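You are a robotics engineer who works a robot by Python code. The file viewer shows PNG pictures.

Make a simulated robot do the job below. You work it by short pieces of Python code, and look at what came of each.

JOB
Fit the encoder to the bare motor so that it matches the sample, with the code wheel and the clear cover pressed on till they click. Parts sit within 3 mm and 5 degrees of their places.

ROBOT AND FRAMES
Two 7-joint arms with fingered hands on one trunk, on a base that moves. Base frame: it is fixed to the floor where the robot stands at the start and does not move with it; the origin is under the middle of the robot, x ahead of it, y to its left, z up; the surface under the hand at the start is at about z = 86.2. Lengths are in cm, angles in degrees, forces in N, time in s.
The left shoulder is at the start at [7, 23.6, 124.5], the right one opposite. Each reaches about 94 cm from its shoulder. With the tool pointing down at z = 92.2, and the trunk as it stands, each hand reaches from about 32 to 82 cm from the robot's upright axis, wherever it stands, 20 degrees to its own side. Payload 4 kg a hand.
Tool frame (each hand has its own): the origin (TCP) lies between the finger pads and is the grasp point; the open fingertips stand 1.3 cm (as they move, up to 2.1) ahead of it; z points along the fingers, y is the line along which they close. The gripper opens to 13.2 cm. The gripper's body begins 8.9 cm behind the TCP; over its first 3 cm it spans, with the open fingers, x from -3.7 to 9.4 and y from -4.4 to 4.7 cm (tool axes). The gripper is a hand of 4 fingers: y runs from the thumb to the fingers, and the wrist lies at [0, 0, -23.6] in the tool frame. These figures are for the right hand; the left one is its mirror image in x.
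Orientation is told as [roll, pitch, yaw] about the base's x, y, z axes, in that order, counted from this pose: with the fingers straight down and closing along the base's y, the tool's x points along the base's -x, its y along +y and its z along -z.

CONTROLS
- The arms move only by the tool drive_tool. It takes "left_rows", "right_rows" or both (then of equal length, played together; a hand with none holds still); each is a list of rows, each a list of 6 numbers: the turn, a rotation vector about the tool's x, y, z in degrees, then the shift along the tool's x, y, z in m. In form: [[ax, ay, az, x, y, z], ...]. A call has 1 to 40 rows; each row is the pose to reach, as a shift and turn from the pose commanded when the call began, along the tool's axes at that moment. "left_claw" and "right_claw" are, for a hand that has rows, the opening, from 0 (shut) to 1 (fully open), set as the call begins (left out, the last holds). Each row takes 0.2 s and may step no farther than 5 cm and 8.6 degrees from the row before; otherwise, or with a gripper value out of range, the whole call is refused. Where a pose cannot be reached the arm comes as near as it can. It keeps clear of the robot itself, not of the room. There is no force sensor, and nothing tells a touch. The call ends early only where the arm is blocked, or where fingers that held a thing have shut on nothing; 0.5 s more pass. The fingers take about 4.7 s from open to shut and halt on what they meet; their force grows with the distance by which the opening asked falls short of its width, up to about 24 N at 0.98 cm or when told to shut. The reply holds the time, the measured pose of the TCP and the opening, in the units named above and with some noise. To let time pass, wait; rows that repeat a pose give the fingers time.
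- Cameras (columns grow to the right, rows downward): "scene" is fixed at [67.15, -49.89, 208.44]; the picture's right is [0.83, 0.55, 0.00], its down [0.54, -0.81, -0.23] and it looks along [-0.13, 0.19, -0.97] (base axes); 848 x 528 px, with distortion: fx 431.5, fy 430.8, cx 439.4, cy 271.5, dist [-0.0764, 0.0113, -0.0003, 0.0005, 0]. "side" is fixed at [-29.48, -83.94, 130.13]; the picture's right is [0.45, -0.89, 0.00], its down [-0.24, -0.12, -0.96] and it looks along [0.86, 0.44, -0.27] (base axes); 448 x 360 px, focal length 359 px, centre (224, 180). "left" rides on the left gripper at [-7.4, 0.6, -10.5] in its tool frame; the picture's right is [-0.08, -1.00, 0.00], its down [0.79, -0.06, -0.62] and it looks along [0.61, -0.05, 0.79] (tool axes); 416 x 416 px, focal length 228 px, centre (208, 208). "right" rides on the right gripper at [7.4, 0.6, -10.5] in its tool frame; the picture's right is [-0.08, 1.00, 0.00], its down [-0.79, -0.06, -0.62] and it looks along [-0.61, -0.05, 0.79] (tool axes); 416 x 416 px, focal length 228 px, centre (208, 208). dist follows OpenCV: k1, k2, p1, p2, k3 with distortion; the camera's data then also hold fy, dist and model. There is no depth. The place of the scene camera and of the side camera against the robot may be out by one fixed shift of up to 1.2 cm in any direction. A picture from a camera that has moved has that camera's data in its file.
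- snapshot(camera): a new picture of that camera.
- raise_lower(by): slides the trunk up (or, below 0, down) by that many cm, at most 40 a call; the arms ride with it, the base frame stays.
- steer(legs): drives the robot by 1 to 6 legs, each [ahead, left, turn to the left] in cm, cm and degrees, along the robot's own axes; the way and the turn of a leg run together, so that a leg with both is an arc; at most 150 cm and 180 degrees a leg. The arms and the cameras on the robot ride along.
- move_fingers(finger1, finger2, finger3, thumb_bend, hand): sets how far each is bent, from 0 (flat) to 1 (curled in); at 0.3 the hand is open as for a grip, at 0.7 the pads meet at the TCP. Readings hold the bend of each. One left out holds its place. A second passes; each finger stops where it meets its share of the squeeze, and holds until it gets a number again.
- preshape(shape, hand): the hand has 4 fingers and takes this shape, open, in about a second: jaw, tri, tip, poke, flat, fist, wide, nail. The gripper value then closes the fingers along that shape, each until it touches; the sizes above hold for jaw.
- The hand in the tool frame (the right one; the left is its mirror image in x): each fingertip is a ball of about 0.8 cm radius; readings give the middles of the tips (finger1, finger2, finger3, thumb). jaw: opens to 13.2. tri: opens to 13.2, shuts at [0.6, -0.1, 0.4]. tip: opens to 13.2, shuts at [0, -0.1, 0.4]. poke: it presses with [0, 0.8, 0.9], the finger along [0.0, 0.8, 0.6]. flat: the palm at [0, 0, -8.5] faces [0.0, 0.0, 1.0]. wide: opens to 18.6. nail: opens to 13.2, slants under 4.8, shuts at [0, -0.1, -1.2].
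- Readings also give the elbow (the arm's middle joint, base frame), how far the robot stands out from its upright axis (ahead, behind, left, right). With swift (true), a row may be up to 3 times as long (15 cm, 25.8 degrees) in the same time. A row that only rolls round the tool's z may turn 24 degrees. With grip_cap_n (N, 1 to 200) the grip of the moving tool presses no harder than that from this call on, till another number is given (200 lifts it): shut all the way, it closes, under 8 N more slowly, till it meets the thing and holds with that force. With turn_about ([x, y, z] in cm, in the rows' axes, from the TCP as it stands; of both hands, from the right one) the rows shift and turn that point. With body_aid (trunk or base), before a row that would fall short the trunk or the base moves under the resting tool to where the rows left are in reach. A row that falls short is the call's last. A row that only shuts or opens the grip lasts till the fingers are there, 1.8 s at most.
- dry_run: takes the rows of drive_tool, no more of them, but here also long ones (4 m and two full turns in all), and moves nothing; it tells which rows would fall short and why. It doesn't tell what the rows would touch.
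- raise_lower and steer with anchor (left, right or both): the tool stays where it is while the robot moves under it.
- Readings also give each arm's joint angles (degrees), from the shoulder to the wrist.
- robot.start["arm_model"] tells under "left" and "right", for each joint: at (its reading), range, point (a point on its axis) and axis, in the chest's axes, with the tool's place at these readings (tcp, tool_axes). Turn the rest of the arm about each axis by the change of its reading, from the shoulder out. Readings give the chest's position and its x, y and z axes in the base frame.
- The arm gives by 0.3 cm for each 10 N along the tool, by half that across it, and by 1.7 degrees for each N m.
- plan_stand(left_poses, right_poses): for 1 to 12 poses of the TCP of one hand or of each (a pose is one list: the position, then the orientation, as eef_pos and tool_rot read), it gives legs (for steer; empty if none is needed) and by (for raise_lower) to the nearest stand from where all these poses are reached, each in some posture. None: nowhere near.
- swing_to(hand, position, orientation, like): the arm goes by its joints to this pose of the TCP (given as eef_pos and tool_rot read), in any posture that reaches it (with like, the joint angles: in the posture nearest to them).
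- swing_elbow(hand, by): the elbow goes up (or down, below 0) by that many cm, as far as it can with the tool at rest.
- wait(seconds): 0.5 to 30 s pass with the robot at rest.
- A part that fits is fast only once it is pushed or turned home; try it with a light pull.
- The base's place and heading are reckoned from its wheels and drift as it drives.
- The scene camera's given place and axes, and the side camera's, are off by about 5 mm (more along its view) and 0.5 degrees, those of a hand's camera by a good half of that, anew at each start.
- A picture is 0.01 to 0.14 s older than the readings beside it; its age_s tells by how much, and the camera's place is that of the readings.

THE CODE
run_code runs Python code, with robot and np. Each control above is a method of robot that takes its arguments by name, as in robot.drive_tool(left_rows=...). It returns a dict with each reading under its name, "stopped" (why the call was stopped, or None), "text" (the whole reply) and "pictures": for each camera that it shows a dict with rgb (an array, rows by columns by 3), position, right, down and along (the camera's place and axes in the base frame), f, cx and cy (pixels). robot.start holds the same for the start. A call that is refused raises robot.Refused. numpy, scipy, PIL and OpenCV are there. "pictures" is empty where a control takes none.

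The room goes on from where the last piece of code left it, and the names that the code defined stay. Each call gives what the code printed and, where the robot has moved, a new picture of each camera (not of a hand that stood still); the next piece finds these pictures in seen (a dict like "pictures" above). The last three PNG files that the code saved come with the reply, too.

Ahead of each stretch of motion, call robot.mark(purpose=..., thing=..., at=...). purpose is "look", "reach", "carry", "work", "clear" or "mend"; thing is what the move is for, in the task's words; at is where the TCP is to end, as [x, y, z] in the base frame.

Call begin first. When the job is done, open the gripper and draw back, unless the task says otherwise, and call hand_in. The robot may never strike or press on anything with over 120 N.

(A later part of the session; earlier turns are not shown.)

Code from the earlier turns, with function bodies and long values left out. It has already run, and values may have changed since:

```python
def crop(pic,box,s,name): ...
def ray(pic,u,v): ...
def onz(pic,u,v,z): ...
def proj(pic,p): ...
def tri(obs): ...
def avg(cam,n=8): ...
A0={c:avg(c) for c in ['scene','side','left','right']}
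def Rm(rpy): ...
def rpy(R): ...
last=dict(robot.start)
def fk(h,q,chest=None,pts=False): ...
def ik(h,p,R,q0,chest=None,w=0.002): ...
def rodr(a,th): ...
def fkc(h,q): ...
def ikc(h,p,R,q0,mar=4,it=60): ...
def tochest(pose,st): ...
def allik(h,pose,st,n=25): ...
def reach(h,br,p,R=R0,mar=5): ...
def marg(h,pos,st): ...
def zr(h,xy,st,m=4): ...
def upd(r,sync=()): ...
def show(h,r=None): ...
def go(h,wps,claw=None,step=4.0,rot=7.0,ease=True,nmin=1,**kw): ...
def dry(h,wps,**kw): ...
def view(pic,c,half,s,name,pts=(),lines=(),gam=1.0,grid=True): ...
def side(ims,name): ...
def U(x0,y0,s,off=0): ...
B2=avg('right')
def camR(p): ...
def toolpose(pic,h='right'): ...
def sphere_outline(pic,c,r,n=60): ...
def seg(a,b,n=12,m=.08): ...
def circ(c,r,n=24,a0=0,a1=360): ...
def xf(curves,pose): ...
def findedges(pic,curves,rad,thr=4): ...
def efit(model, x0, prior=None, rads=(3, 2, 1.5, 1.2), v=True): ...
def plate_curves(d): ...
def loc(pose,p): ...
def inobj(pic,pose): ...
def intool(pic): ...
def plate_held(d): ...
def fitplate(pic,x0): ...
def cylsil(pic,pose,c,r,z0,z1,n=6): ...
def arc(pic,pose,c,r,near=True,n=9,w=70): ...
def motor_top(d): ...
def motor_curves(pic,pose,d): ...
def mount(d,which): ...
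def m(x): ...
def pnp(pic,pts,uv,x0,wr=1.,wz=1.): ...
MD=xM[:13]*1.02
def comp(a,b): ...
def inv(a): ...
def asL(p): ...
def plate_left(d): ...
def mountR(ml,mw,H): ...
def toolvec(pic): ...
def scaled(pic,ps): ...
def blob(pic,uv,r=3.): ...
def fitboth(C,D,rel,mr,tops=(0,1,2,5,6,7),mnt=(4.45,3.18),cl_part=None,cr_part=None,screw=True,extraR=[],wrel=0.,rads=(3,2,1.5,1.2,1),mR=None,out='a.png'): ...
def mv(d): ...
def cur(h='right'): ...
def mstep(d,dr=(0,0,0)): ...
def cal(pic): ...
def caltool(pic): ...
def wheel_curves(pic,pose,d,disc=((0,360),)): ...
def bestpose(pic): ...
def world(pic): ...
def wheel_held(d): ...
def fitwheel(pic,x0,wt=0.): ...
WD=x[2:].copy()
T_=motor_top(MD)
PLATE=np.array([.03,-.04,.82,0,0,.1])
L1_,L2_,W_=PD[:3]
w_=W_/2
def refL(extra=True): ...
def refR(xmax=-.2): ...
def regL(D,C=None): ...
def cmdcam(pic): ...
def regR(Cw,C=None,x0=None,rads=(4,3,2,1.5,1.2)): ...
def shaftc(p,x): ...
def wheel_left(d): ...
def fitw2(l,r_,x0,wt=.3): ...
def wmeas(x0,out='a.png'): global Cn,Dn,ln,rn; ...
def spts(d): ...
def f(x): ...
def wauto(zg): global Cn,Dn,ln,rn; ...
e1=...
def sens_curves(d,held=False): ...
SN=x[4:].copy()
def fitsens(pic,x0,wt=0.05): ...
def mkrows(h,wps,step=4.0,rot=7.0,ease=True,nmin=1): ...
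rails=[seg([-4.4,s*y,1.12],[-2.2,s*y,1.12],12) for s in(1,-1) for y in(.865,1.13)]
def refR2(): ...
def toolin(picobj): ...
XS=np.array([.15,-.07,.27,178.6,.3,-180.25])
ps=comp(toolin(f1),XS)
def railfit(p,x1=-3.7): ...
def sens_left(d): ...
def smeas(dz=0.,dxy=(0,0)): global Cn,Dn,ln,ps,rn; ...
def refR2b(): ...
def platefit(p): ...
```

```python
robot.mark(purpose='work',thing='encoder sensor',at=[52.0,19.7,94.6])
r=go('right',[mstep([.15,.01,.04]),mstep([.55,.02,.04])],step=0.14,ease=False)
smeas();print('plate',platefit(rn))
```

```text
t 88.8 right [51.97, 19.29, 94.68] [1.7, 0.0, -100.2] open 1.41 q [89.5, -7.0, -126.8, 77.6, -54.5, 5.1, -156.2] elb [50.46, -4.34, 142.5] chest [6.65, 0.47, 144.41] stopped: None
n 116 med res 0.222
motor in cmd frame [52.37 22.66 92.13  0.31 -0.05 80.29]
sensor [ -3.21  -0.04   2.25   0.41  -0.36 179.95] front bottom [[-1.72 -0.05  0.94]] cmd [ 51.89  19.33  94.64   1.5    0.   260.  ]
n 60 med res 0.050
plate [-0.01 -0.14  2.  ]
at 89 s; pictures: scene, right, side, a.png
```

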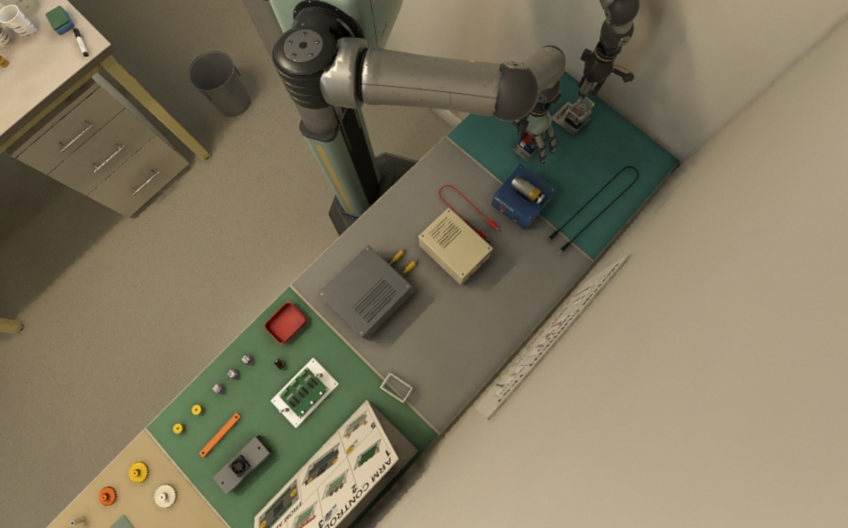

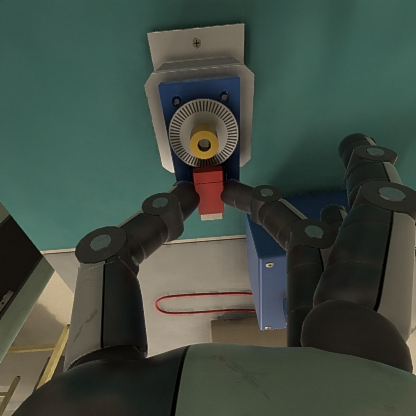

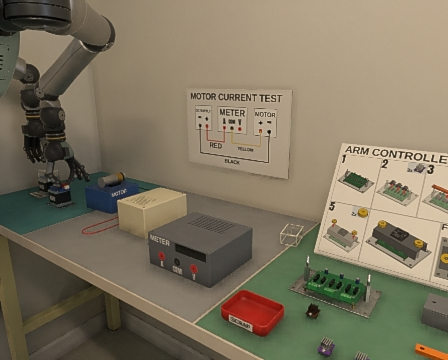

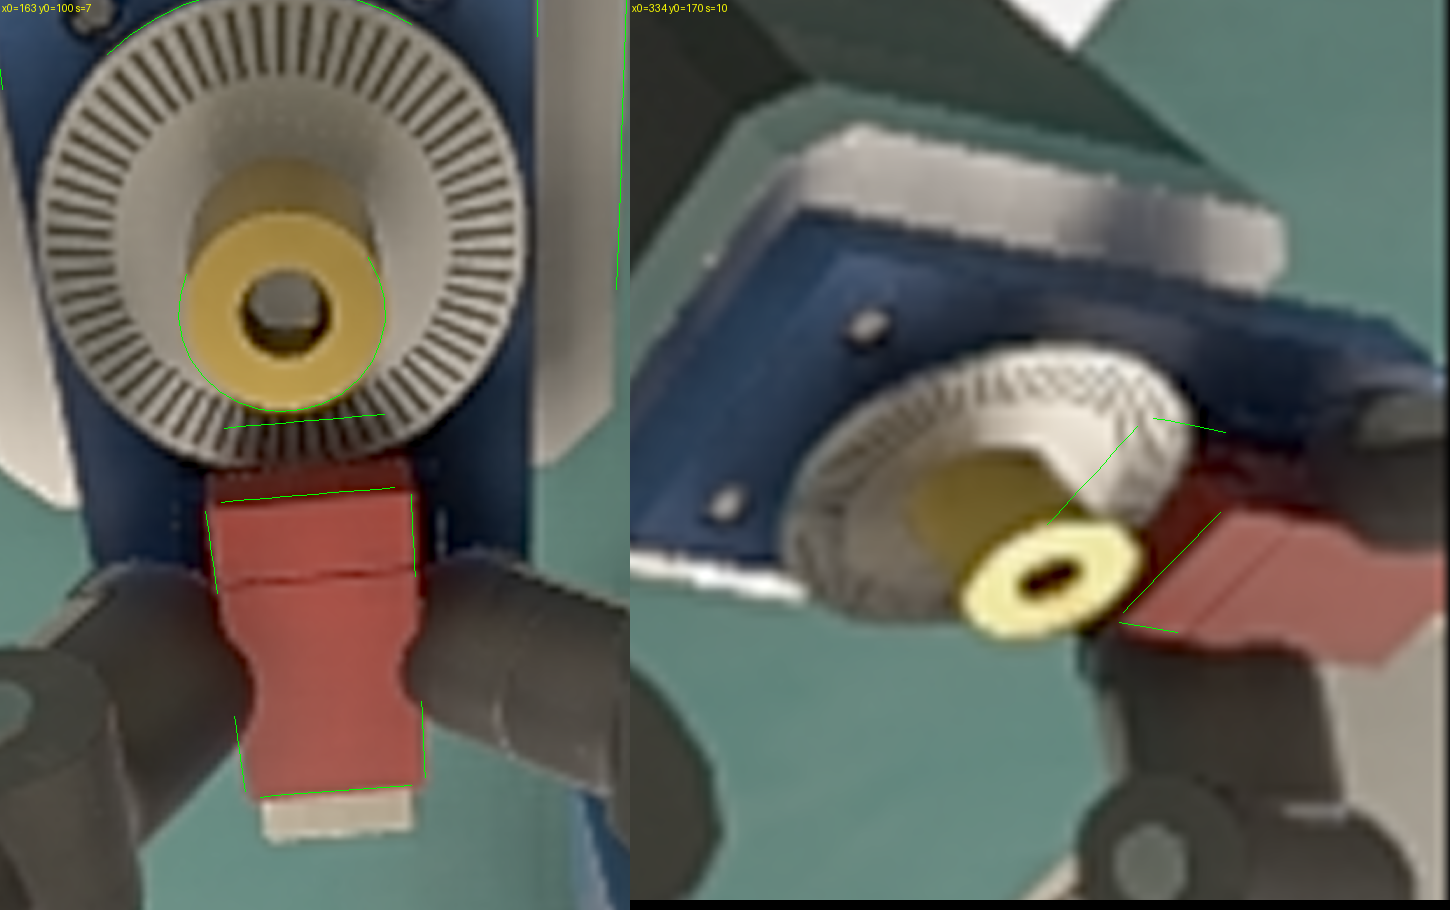

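```python
r=go('right',[mstep([.47,.02,-.02])],step=0.12,ease=False)
smeas();print('plate',platefit(rn))
```

```text
t 90.0 right [52.15, 19.81, 94.6] [1.8, 0.1, -100.1] open 1.41 q [89.4, -7.7, -126.7, 76.6, -54.7, 5.6, -156.3] elb [50.16, -3.74, 142.32] chest [6.65, 0.48, 144.41] stopped: None
n 127 med res 0.229
motor in cmd frame [52.44 22.69 92.08  0.26  0.02 80.44]
sensor [ -2.79   0.05   2.27   0.36  -0.29 179.8 ] front bottom [[-1.29  0.03  0.96]] cmd [ 51.96  19.79  94.62   1.5    0.   260.  ]
n 59 med res 0.100
plate [ 0.01 -0.61  2.  ]
at 90 s; pictures: scene, right, side, a.png
```

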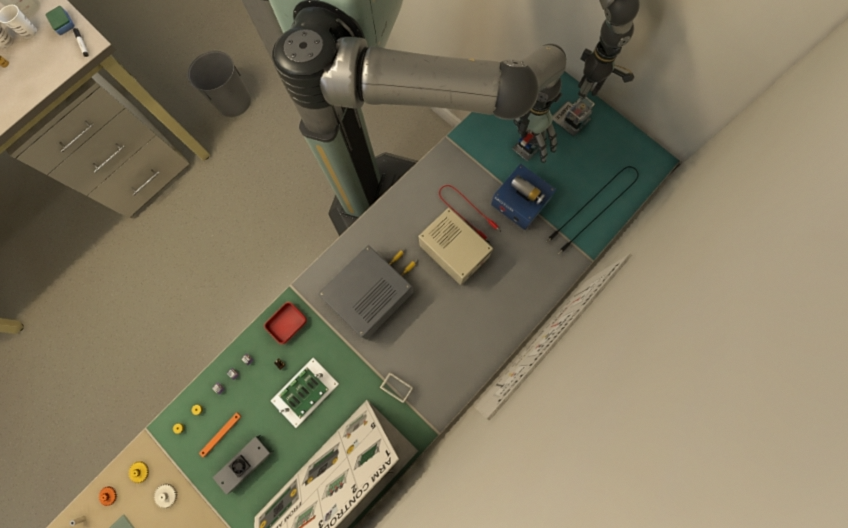

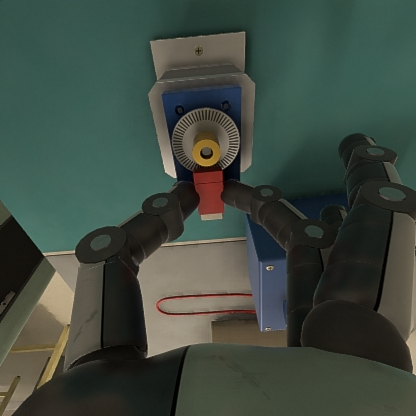

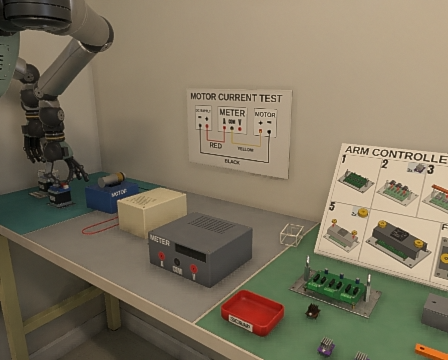

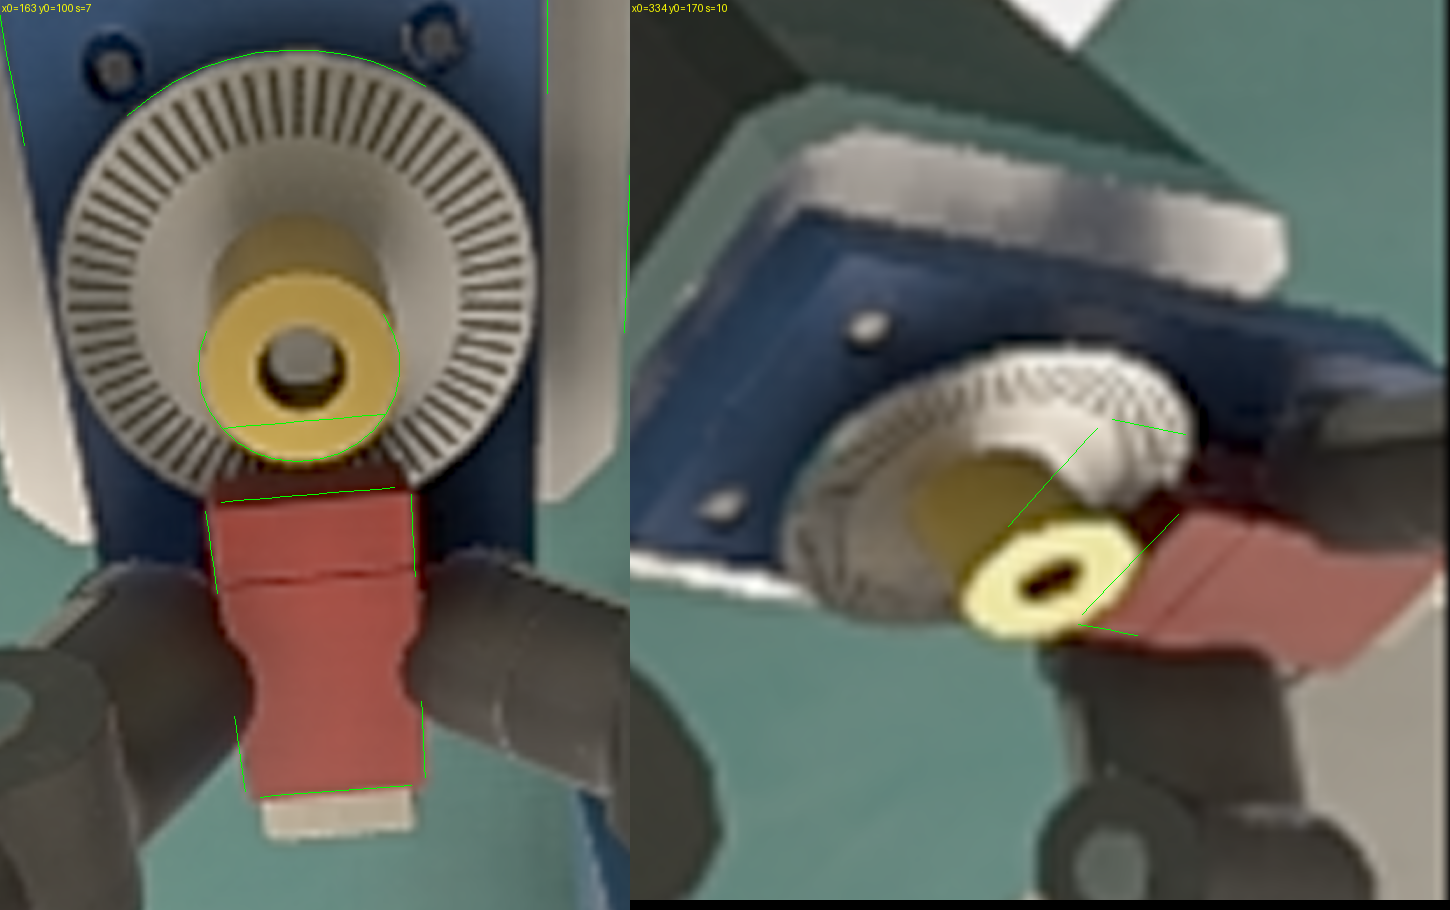

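```python
robot.mark(purpose='clear',thing='encoder sensor',at=[51.8,18.5,99])
c=cur()
r=go('right',[c],claw=0.3,ease=False)
r=go('right',[c+[0,0,2.2,0,0,0],[51.8,18.5,99,1,0,259]],step=2.5)
F2=avg('right');G2=avg('left');g2=regL(G2,refL(False)+[T_[5]]);f2=regR(cmdcam(F2),refR2b(),x0=[52.42,22.55,92.08,0.3,0,80.2])
print('plate',platefit(f2))
sc=sens_curves(SN)
x=efit(lambda x:[(f2,xf([sc[0],sc[1],sc[3],sc[4]],x)),(g2,xf([sc[1],sc[3][4:],sc[4]],x))],[-2.79,.03,2.25,0,0,180],prior=lambda x:x[3:5]*.3,rads=(2,1.5,1));print('sensor',x)
side([view(f2,(205,105),(60,80),5.5,None,gam=.7),view(g2,(360,210),(56,60),7,None,gam=.7)],'a.png')
def cover_top(d):
    l,w=d[0]/2,d[1]/2;V=[(l,-w),(l,w),(-l,w),(-l,-w)]
    return [seg([*V[i],0],[*V[(i+1)%4],0],20,.05) for i in range(4)]
a=U(20,95,7)
cp=pnp(e1,[[-3.715,-2.3,0],[-3.715,2.3,0],[3.715,-2.3,0],[-3.715,2.3,-3.25],[3.715,2.3,-3.25]],[a(28,357),a(423,190),a(513,892),a(549,95),a(888,635)],[59.6,-60.5,89.45,0,0,0],wz=3);print('cover',cp)
wp=[[52,7,102.5,0,0,230],[55,-15,103,0,0,150],[56,-42,102,0,0,60],[56,-59,97,0,0,0]]
r=dry('right',wp+[[59.6,-60.5,88.6,0,0,0]],step=3.5,rot=7.6,ease=False)
S3=avg('scene',3);Sd3=avg('side',3)
print('board',tri([(S3,367,402),(Sd3,314,252)]),tri([(S3,399,461),(Sd3,339,143)]))
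```

```text
t 91.7 right [52.18, 19.84, 94.55] [1.8, 0.1, -100.1] open 4.08 q [89.3, -7.7, -126.8, 76.4, -54.6, 5.6, -156.4] elb [50.16, -3.74, 142.32] chest [6.66, 0.49, 144.41] stopped: None
t 92.7 right [51.95, 18.52, 99.06] [1.1, 0.0, -101.1] open 4.12 q [94.6, -3.5, -123.5, 84.4, -57.1, 6.4, -153.4] elb [51.31, -5.94, 145.31] chest [6.71, 0.34, 144.39] stopped: None
n 130 med res 0.191
motor in cmd frame [52.33 22.71 92.01  0.21  0.09 80.04]
n 60 med res 0.098
plate [-0.   -0.16  2.01]
n 111 med res 0.101
sensor [ -2.76   0.03   2.3    1.11   1.13 180.01]
cover [ 59.58 -60.34  89.41  -0.64   0.37   0.4 ]
37 every row is in reach
right fingertips at the last pose, as now bent (base frame): [[57.3, -50.2, 89.8], [59.6, -57.8, 88.1], [61.9, -50.3, 89.8], [59.6, -63.4, 88.3]]
board (array([ 55.05, -67.  ,  87.42]), [np.float64(0.35737387503524376), np.float64(0.3573738750352011)]) (array([ 70.01, -68.84, 113.45]), [np.float64(0.8257584038758249), np.float64(0.8257584038758424)])
at 93 s; pictures: scene, right, side, a.png
```

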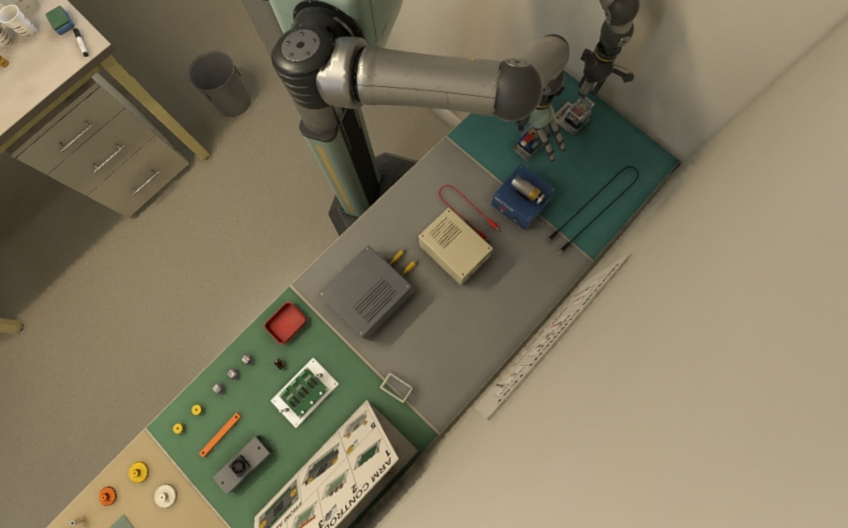

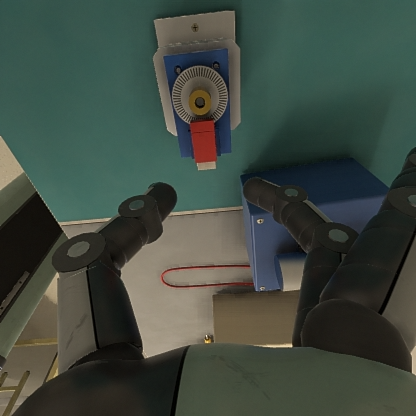

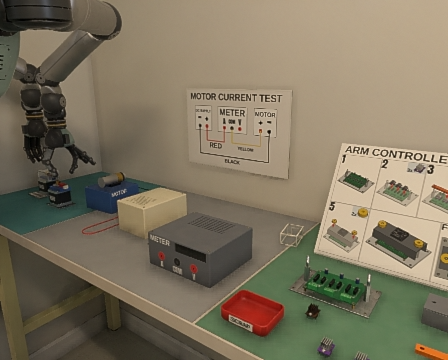

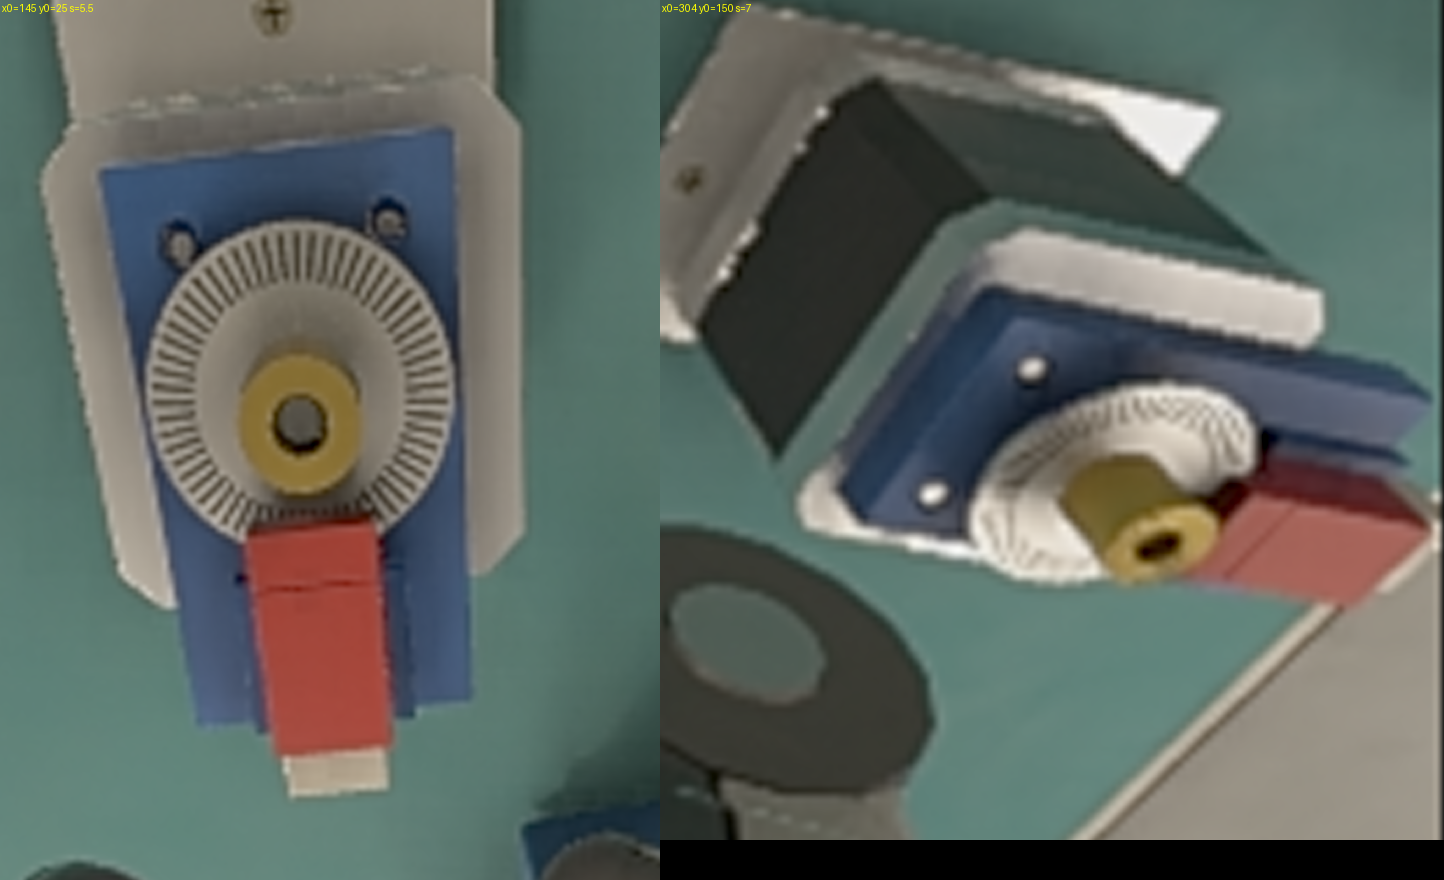

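```python
Rr=A0['right']
side([view(Rr,(75,245),(75,95),4,None),view(S3,(390,430),(55,60),6,None)],'a.png')
b0=tri([(S3,367,401),(Sd3,314,252),(Rr,87,170)]);b1=tri([(S3,398,460),(Sd3,339,143),(Rr,45,322)]);print(b0,b1)
a=U(89.5,159.5,9);print('cover in start frame',np.mean([onz(Rr,*a(*u),89.45) for u in[(143,183),(325,170),(417,412),(245,432)]],0),onz(Rr,87,170,86.8))
q=caltool(B2)
for uv in[(36,268),(62,258),(98,212)]:
    o,d=ray(q,*uv);print(uv,o+d*(1.1-o[0])/d[0])
view(e1,(104,208),(104,130),3.5,'b.png',gam=.6,lines=[seg(b0[0]+[0,-.8,0],b1[0]+[0,-.8,0],20,0)[:8]])
```

```text
(array([ 54.94, -66.85,  87.35]), [np.float64(0.2978470064495139), np.float64(0.1883224686187059), np.float64(0.14223869273926018)]) (array([ 69.63, -68.89, 113.39]), [np.float64(0.7686907040355474), np.float64(0.7985256940081938), np.float64(0.17184755706336732)])
cover in start frame [ 60.16 -60.1   89.45] [ 55.15 -67.03  86.8 ]
(36, 268) [ 1.1  -6.61 -5.4 ]
(62, 258) [ 1.1  -5.81 -4.97]
(98, 212) [ 1.1  -5.46 -2.13]
at 93 s; pictures: a.png, b.png
```

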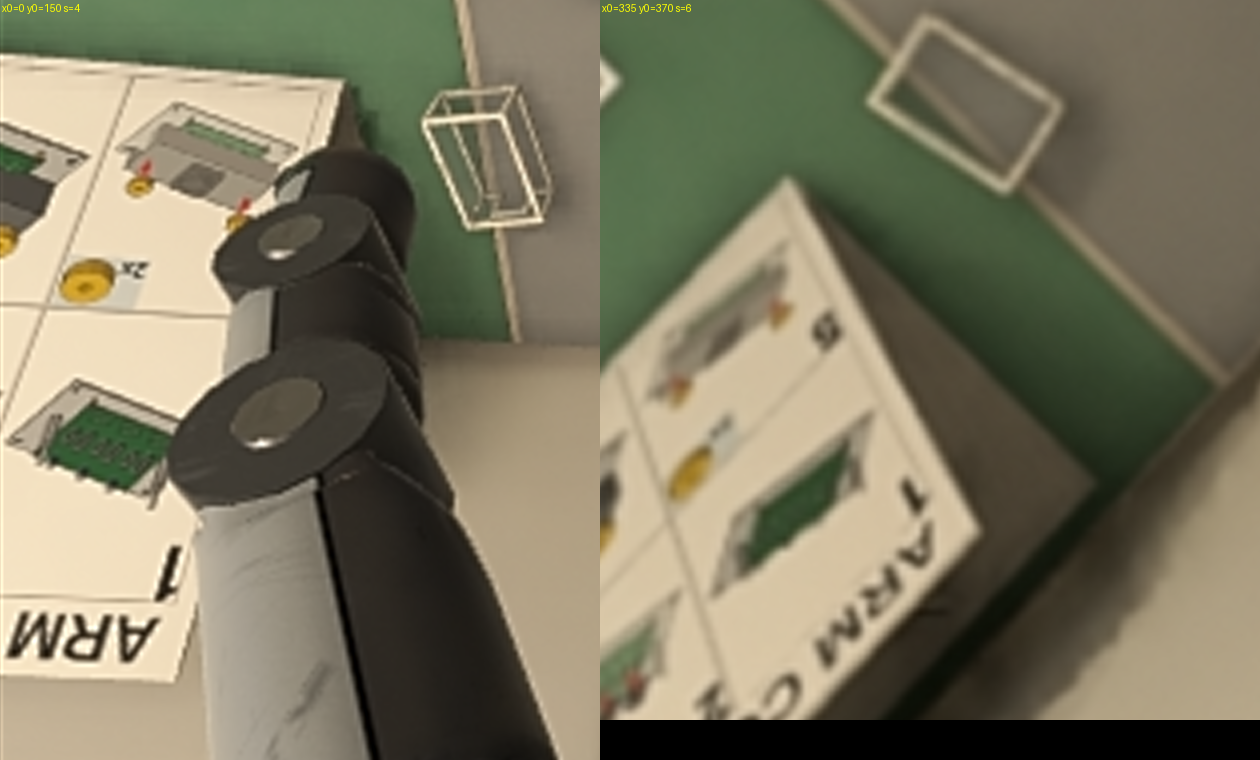

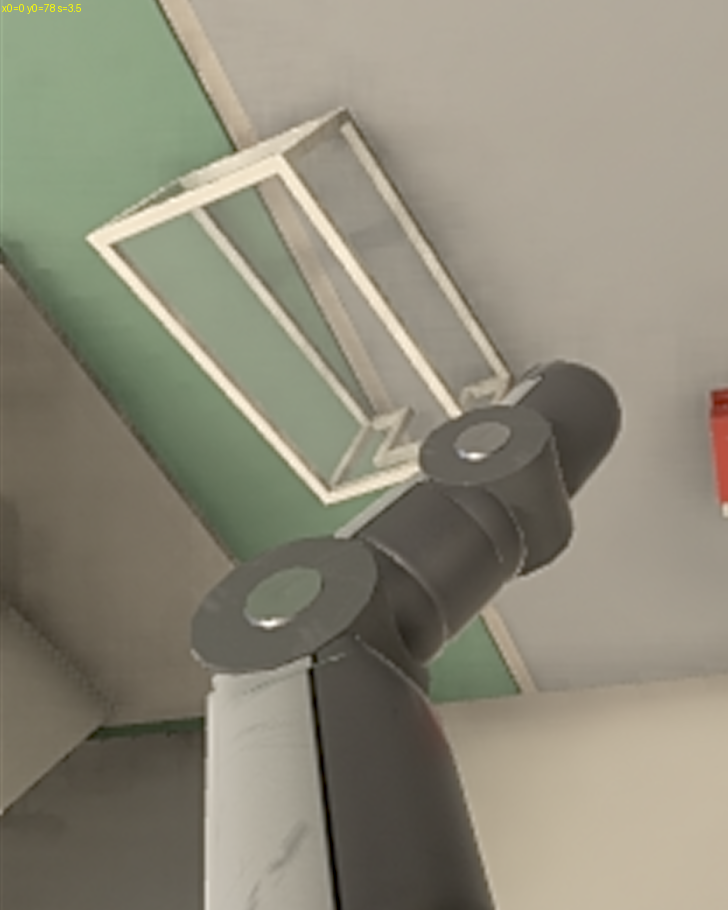

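```python
print(onz(e1,0,152.9,86.2),onz(e1,68,238.6,86.2))
robot.mark(purpose='reach',thing='clear cover',at=[59.6,-60.2,88.6])
r=upd(robot.preshape(shape='jaw',hand='right'))
wp=[[52,9,103,0,0,232],[55,-15,103,0,0,150],[56,-42,102,0,0,55],[58,-56,97,0,0,8],[59,-59.8,93,0,0,0.4]]
r=go('right',wp,claw=0.46,step=3.5,rot=7.6,ease=False)
K1=avg('right');k1=cmdcam(K1);print(r['right_fingertips'])
view(k1,(208,170),(90,80),6,'a.png',gam=.8,lines=xf(cover_top([7.43,4.6]),cp))
```

```text
[ 56.06 -68.17  86.2 ] [ 66.43 -69.85  86.2 ]
t 101.2 right [59.06, -60.12, 92.96] [0.0, -0.1, 0.2] open 6.04 q [77.3, 80.5, -122.1, 61.0, -48.0, 17.9, 4.6] elb [36.85, -50.37, 141.08] chest [6.62, 0.0, 144.5] stopped: None
[[2.26, 3.82, 0.49], [-0.01, 3.8, 0.46], [-2.25, 3.8, 0.54], [0.0, -4.02, 0.41]]
at 101 s; pictures: scene, right, side, a.png
```

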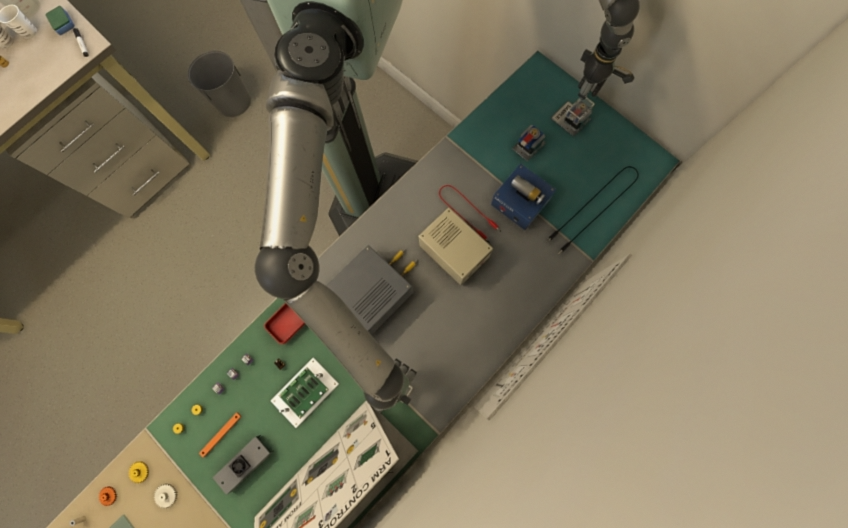

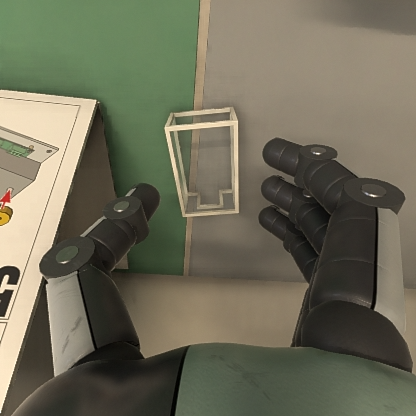

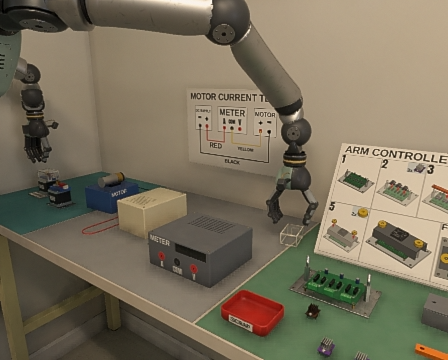

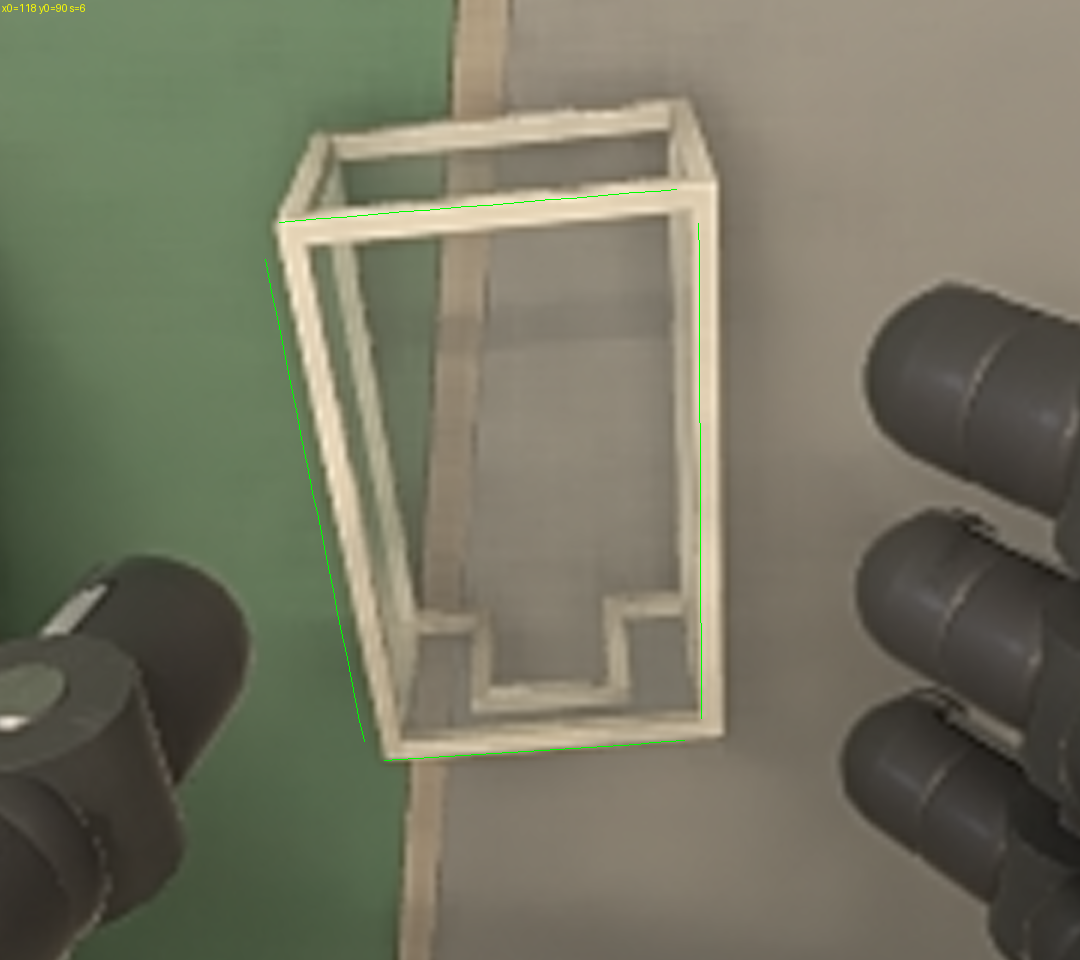

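```python
def cover_r(d,held=False):
    l,w,h=d[0]/2,d[1]/2,d[2];t=d[3]
    C=[seg([l,-w,0],[l,w,0],16),seg([-l,-w,-h],[-l,w,-h],16),seg([-l+t,-w+.6,0],[-l+t,w-.6,0],14)]
    for s in(1,-1):C+=[seg([-l,s*w,0],[l,s*w,0],24,.04),seg([-l,s*w,0],[-l,s*w,-h],8,.15)]
    return C
a=U(118,90,6)
cp1=pnp(k1,[[-3.715,-2.3,0],[-3.715,2.3,0],[3.715,-2.3,0],[3.715,2.3,0],[-3.715,2.3,-3.25]],[a(275,225),a(718,190),a(386,760),a(724,737),a(685,97)],[59.6,-60.1,89.45,0,0,0],wz=3)
x=efit(lambda x:[(k1,xf(cover_r(x[6:]),x[:6]))],np.r_[cp1,7.43,4.6,3.25,.27],prior=lambda x:np.r_[(x[2]-x[8]-86.2)*10,x[3:5]*1.],rads=(1.5,1,.8));print(x);CV=x[6:].copy();cp1=x[:6].copy()
tgt=np.r_[x[0],x[1]+.05,88.6,0,0,x[5]]
r=go('right',[tgt+[0,0,2.6,0,0,0],tgt],step=1.6)
K2=avg('right');k2=cmdcam(K2)
x=efit(lambda x:[(k2,xf(cover_r(CV),x))],cp1,rads=(2,1.5,1,.8));print(x,cur());cp2=x.copy()
view(k2,(208,200),(90,75),6,'a.png',gam=.8,lines=xf(cover_r(CV),x))
```

```text
n 113 med res 0.098
[ 59.56 -60.12  89.39  -0.18  -0.09   1.06   7.4    4.63   3.19   0.26]
t 103.0 right [59.65, -60.09, 88.59] [-0.2, -0.1, 0.9] open 6.04 q [67.7, 73.9, -122.2, 53.6, -39.5, 22.8, 8.5] elb [39.13, -48.89, 138.29] chest [6.63, 0.02, 144.5] stopped: None
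n 82 med res 0.098
[ 59.59 -60.09  89.26  -0.42  -0.3    1.09] [ 59.56 -60.07  88.6    0.     0.     1.06]
at 103 s; pictures: scene, right, side, a.png
```

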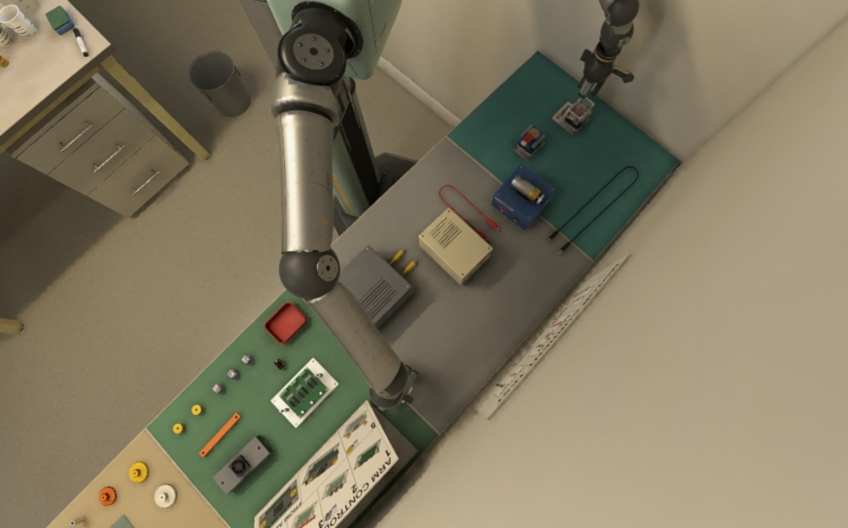

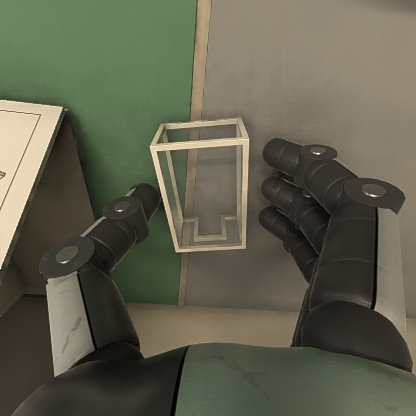

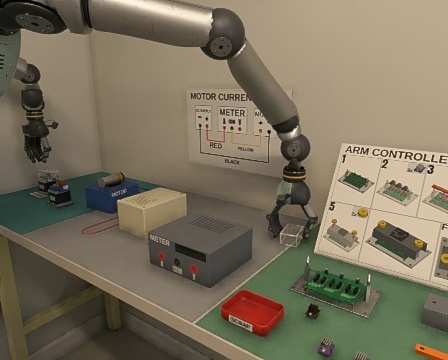

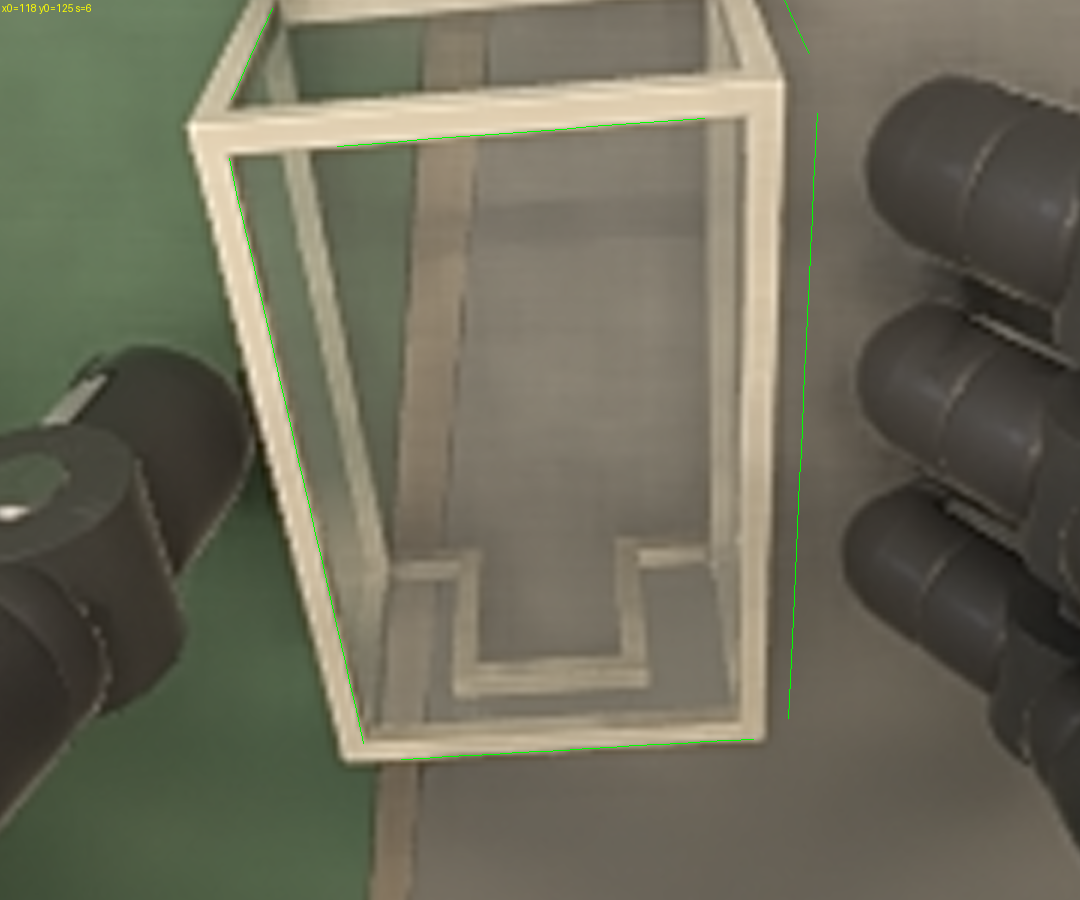

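```python
c=cur()+[0,-.15,0,0,0,0]
r=go('right',[c],claw=0.0,ease=False,nmin=7,grip_cap_n=20);print(r['right_fingertips'])
robot.mark(purpose='carry',thing='clear cover',at=[52.3,21.7,94.6])
if 4.0<last['right_opening']<4.8:
    r=go('right',[c+[0,.4,3,0,0,0]],step=1.0,ease=False)
K3=avg('right');q=caltool(K3)
def fitcover(pic,x0):
    q=caltool(pic);best=None
    for dy in(-.15,0,.15):
        x=efit(lambda x:[(q,xf(cover_r(CV),x))],np.array(x0)+[0,dy,0,0,0,0],rads=(2,1.5,1,.8),v=False)
        n=findedges(q,xf(cover_r(CV),x),.8,thr=10)[2].sum()
        if best is None or n>best[0]:best=(n,x)
    print(best);return best[1]
XC=fitcover(K3,[0,-.1,-.7,180,0,180])
view(q,(208,190),(90,80),6,'a.png',gam=.8,lines=xf(cover_r(CV),XC))
wp=[[59,-55,98,0,0,12],[57,-41,103,0,0,58],[55,-15,104,0,0,148],[52,8,103.5,0,0,232],[52,18.5,101.5,0,0,256],[52.2,21.6,98.6,0,0,260]]
r=dry('right',wp+[[52.2,21.6,94.2,0,0,260]],step=3.2,rot=7.4,ease=False)
```

```text
t 105.6 right [59.49, -60.16, 88.67] [-0.2, -0.2, 0.9] open 4.11 q [67.3, 73.8, -122.2, 53.0, -39.2, 23.3, 8.4] elb [39.25, -48.59, 138.34] chest [6.62, 0.02, 144.5] stopped: None
[[2.34, 2.81, 0.5], [-0.04, 2.81, 0.46], [-2.32, 2.71, 0.52], [-0.02, -2.99, 0.31]]
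t 106.9 right [59.64, -59.93, 91.62] [-0.2, -0.2, 0.9] open 4.11 q [73.5, 78.1, -121.0, 58.5, -45.7, 19.3, 5.3] elb [37.71, -50.04, 139.88] chest [6.6, 0.03, 144.49] stopped: None
(np.int64(110), array([ -0.01,  -0.06,  -0.8 , 178.66,  -0.06, 180.02]))
39 every row is in reach
right fingertips at the last pose, as now bent (base frame): [[55.5, 23.4, 93.7], [55.1, 21.1, 93.7], [54.7, 18.9, 93.7], [49.4, 22.2, 93.9]]
at 107 s; pictures: scene, right, side, a.png
```

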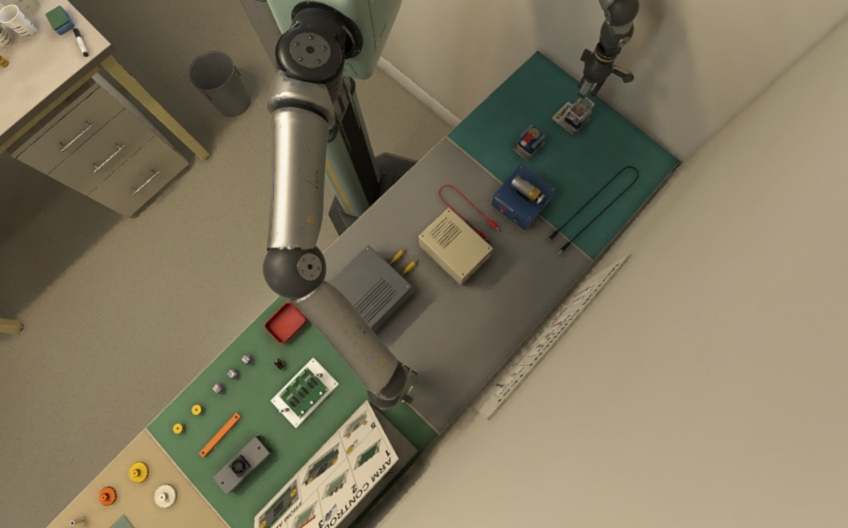

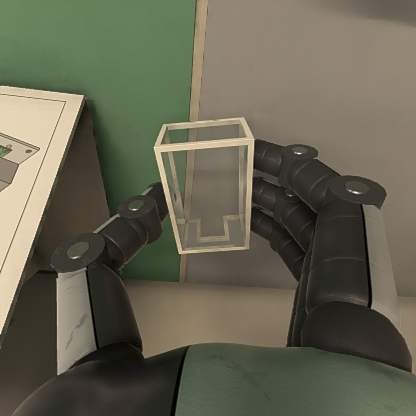

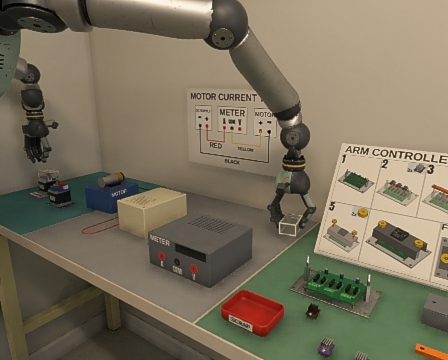

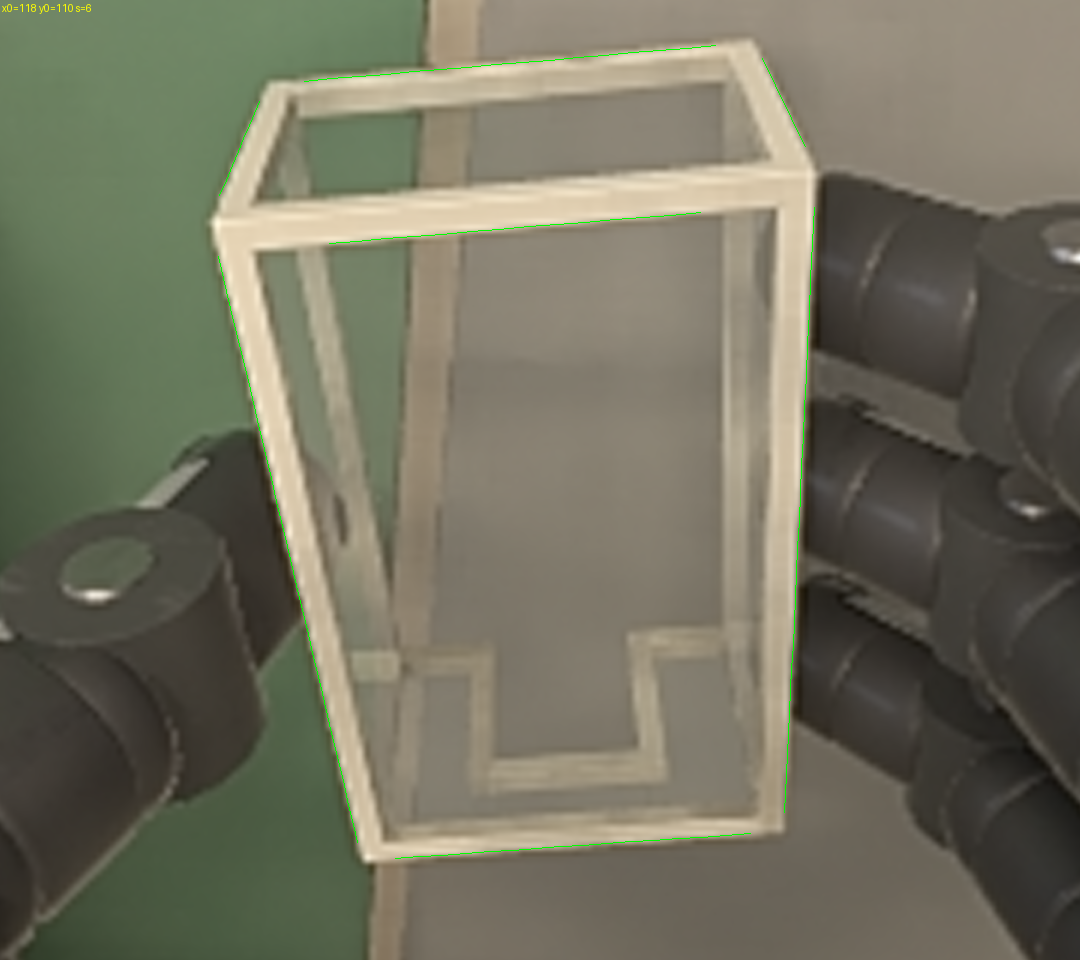

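```python
wp=[[59,-55,98,0,0,12],[57,-41,103,0,0,58],[55,-15,104,0,0,148],[52,8,103.5,1,0,232],[52,18.5,101.3,1.3,0,256],[52.2,21.65,98.0,1.4,0,260.2]]
r=go('right',wp,step=3.2,rot=7.4,ease=False)
K4=avg('right');G3=avg('left');g3=regL(G3,refL(False));XC=fitcover(K4,XC)
side([view(cmdcam(K4),(208,165),(65,100),4.4,None,gam=.7,lines=xf(refR2b(),np.array([52.38,22.65,92.08,0.3,0,80.2]))),view(g3,(358,225),(58,75),6,None,gam=.7)],'a.png')
```

```text
t 115.1 right [52.35, 21.7, 97.99] [1.6, 0.0, -99.8] open 4.11 q [87.0, -7.0, -117.4, 73.0, -63.5, 2.9, -161.6] elb [50.19, -3.69, 142.18] chest [6.64, 0.47, 145.31] stopped: None
(np.int64(109), array([ -0.01,  -0.09,  -0.81, 179.03,  -0.17, 179.94]))
at 115 s; pictures: scene, right, side, a.png
```

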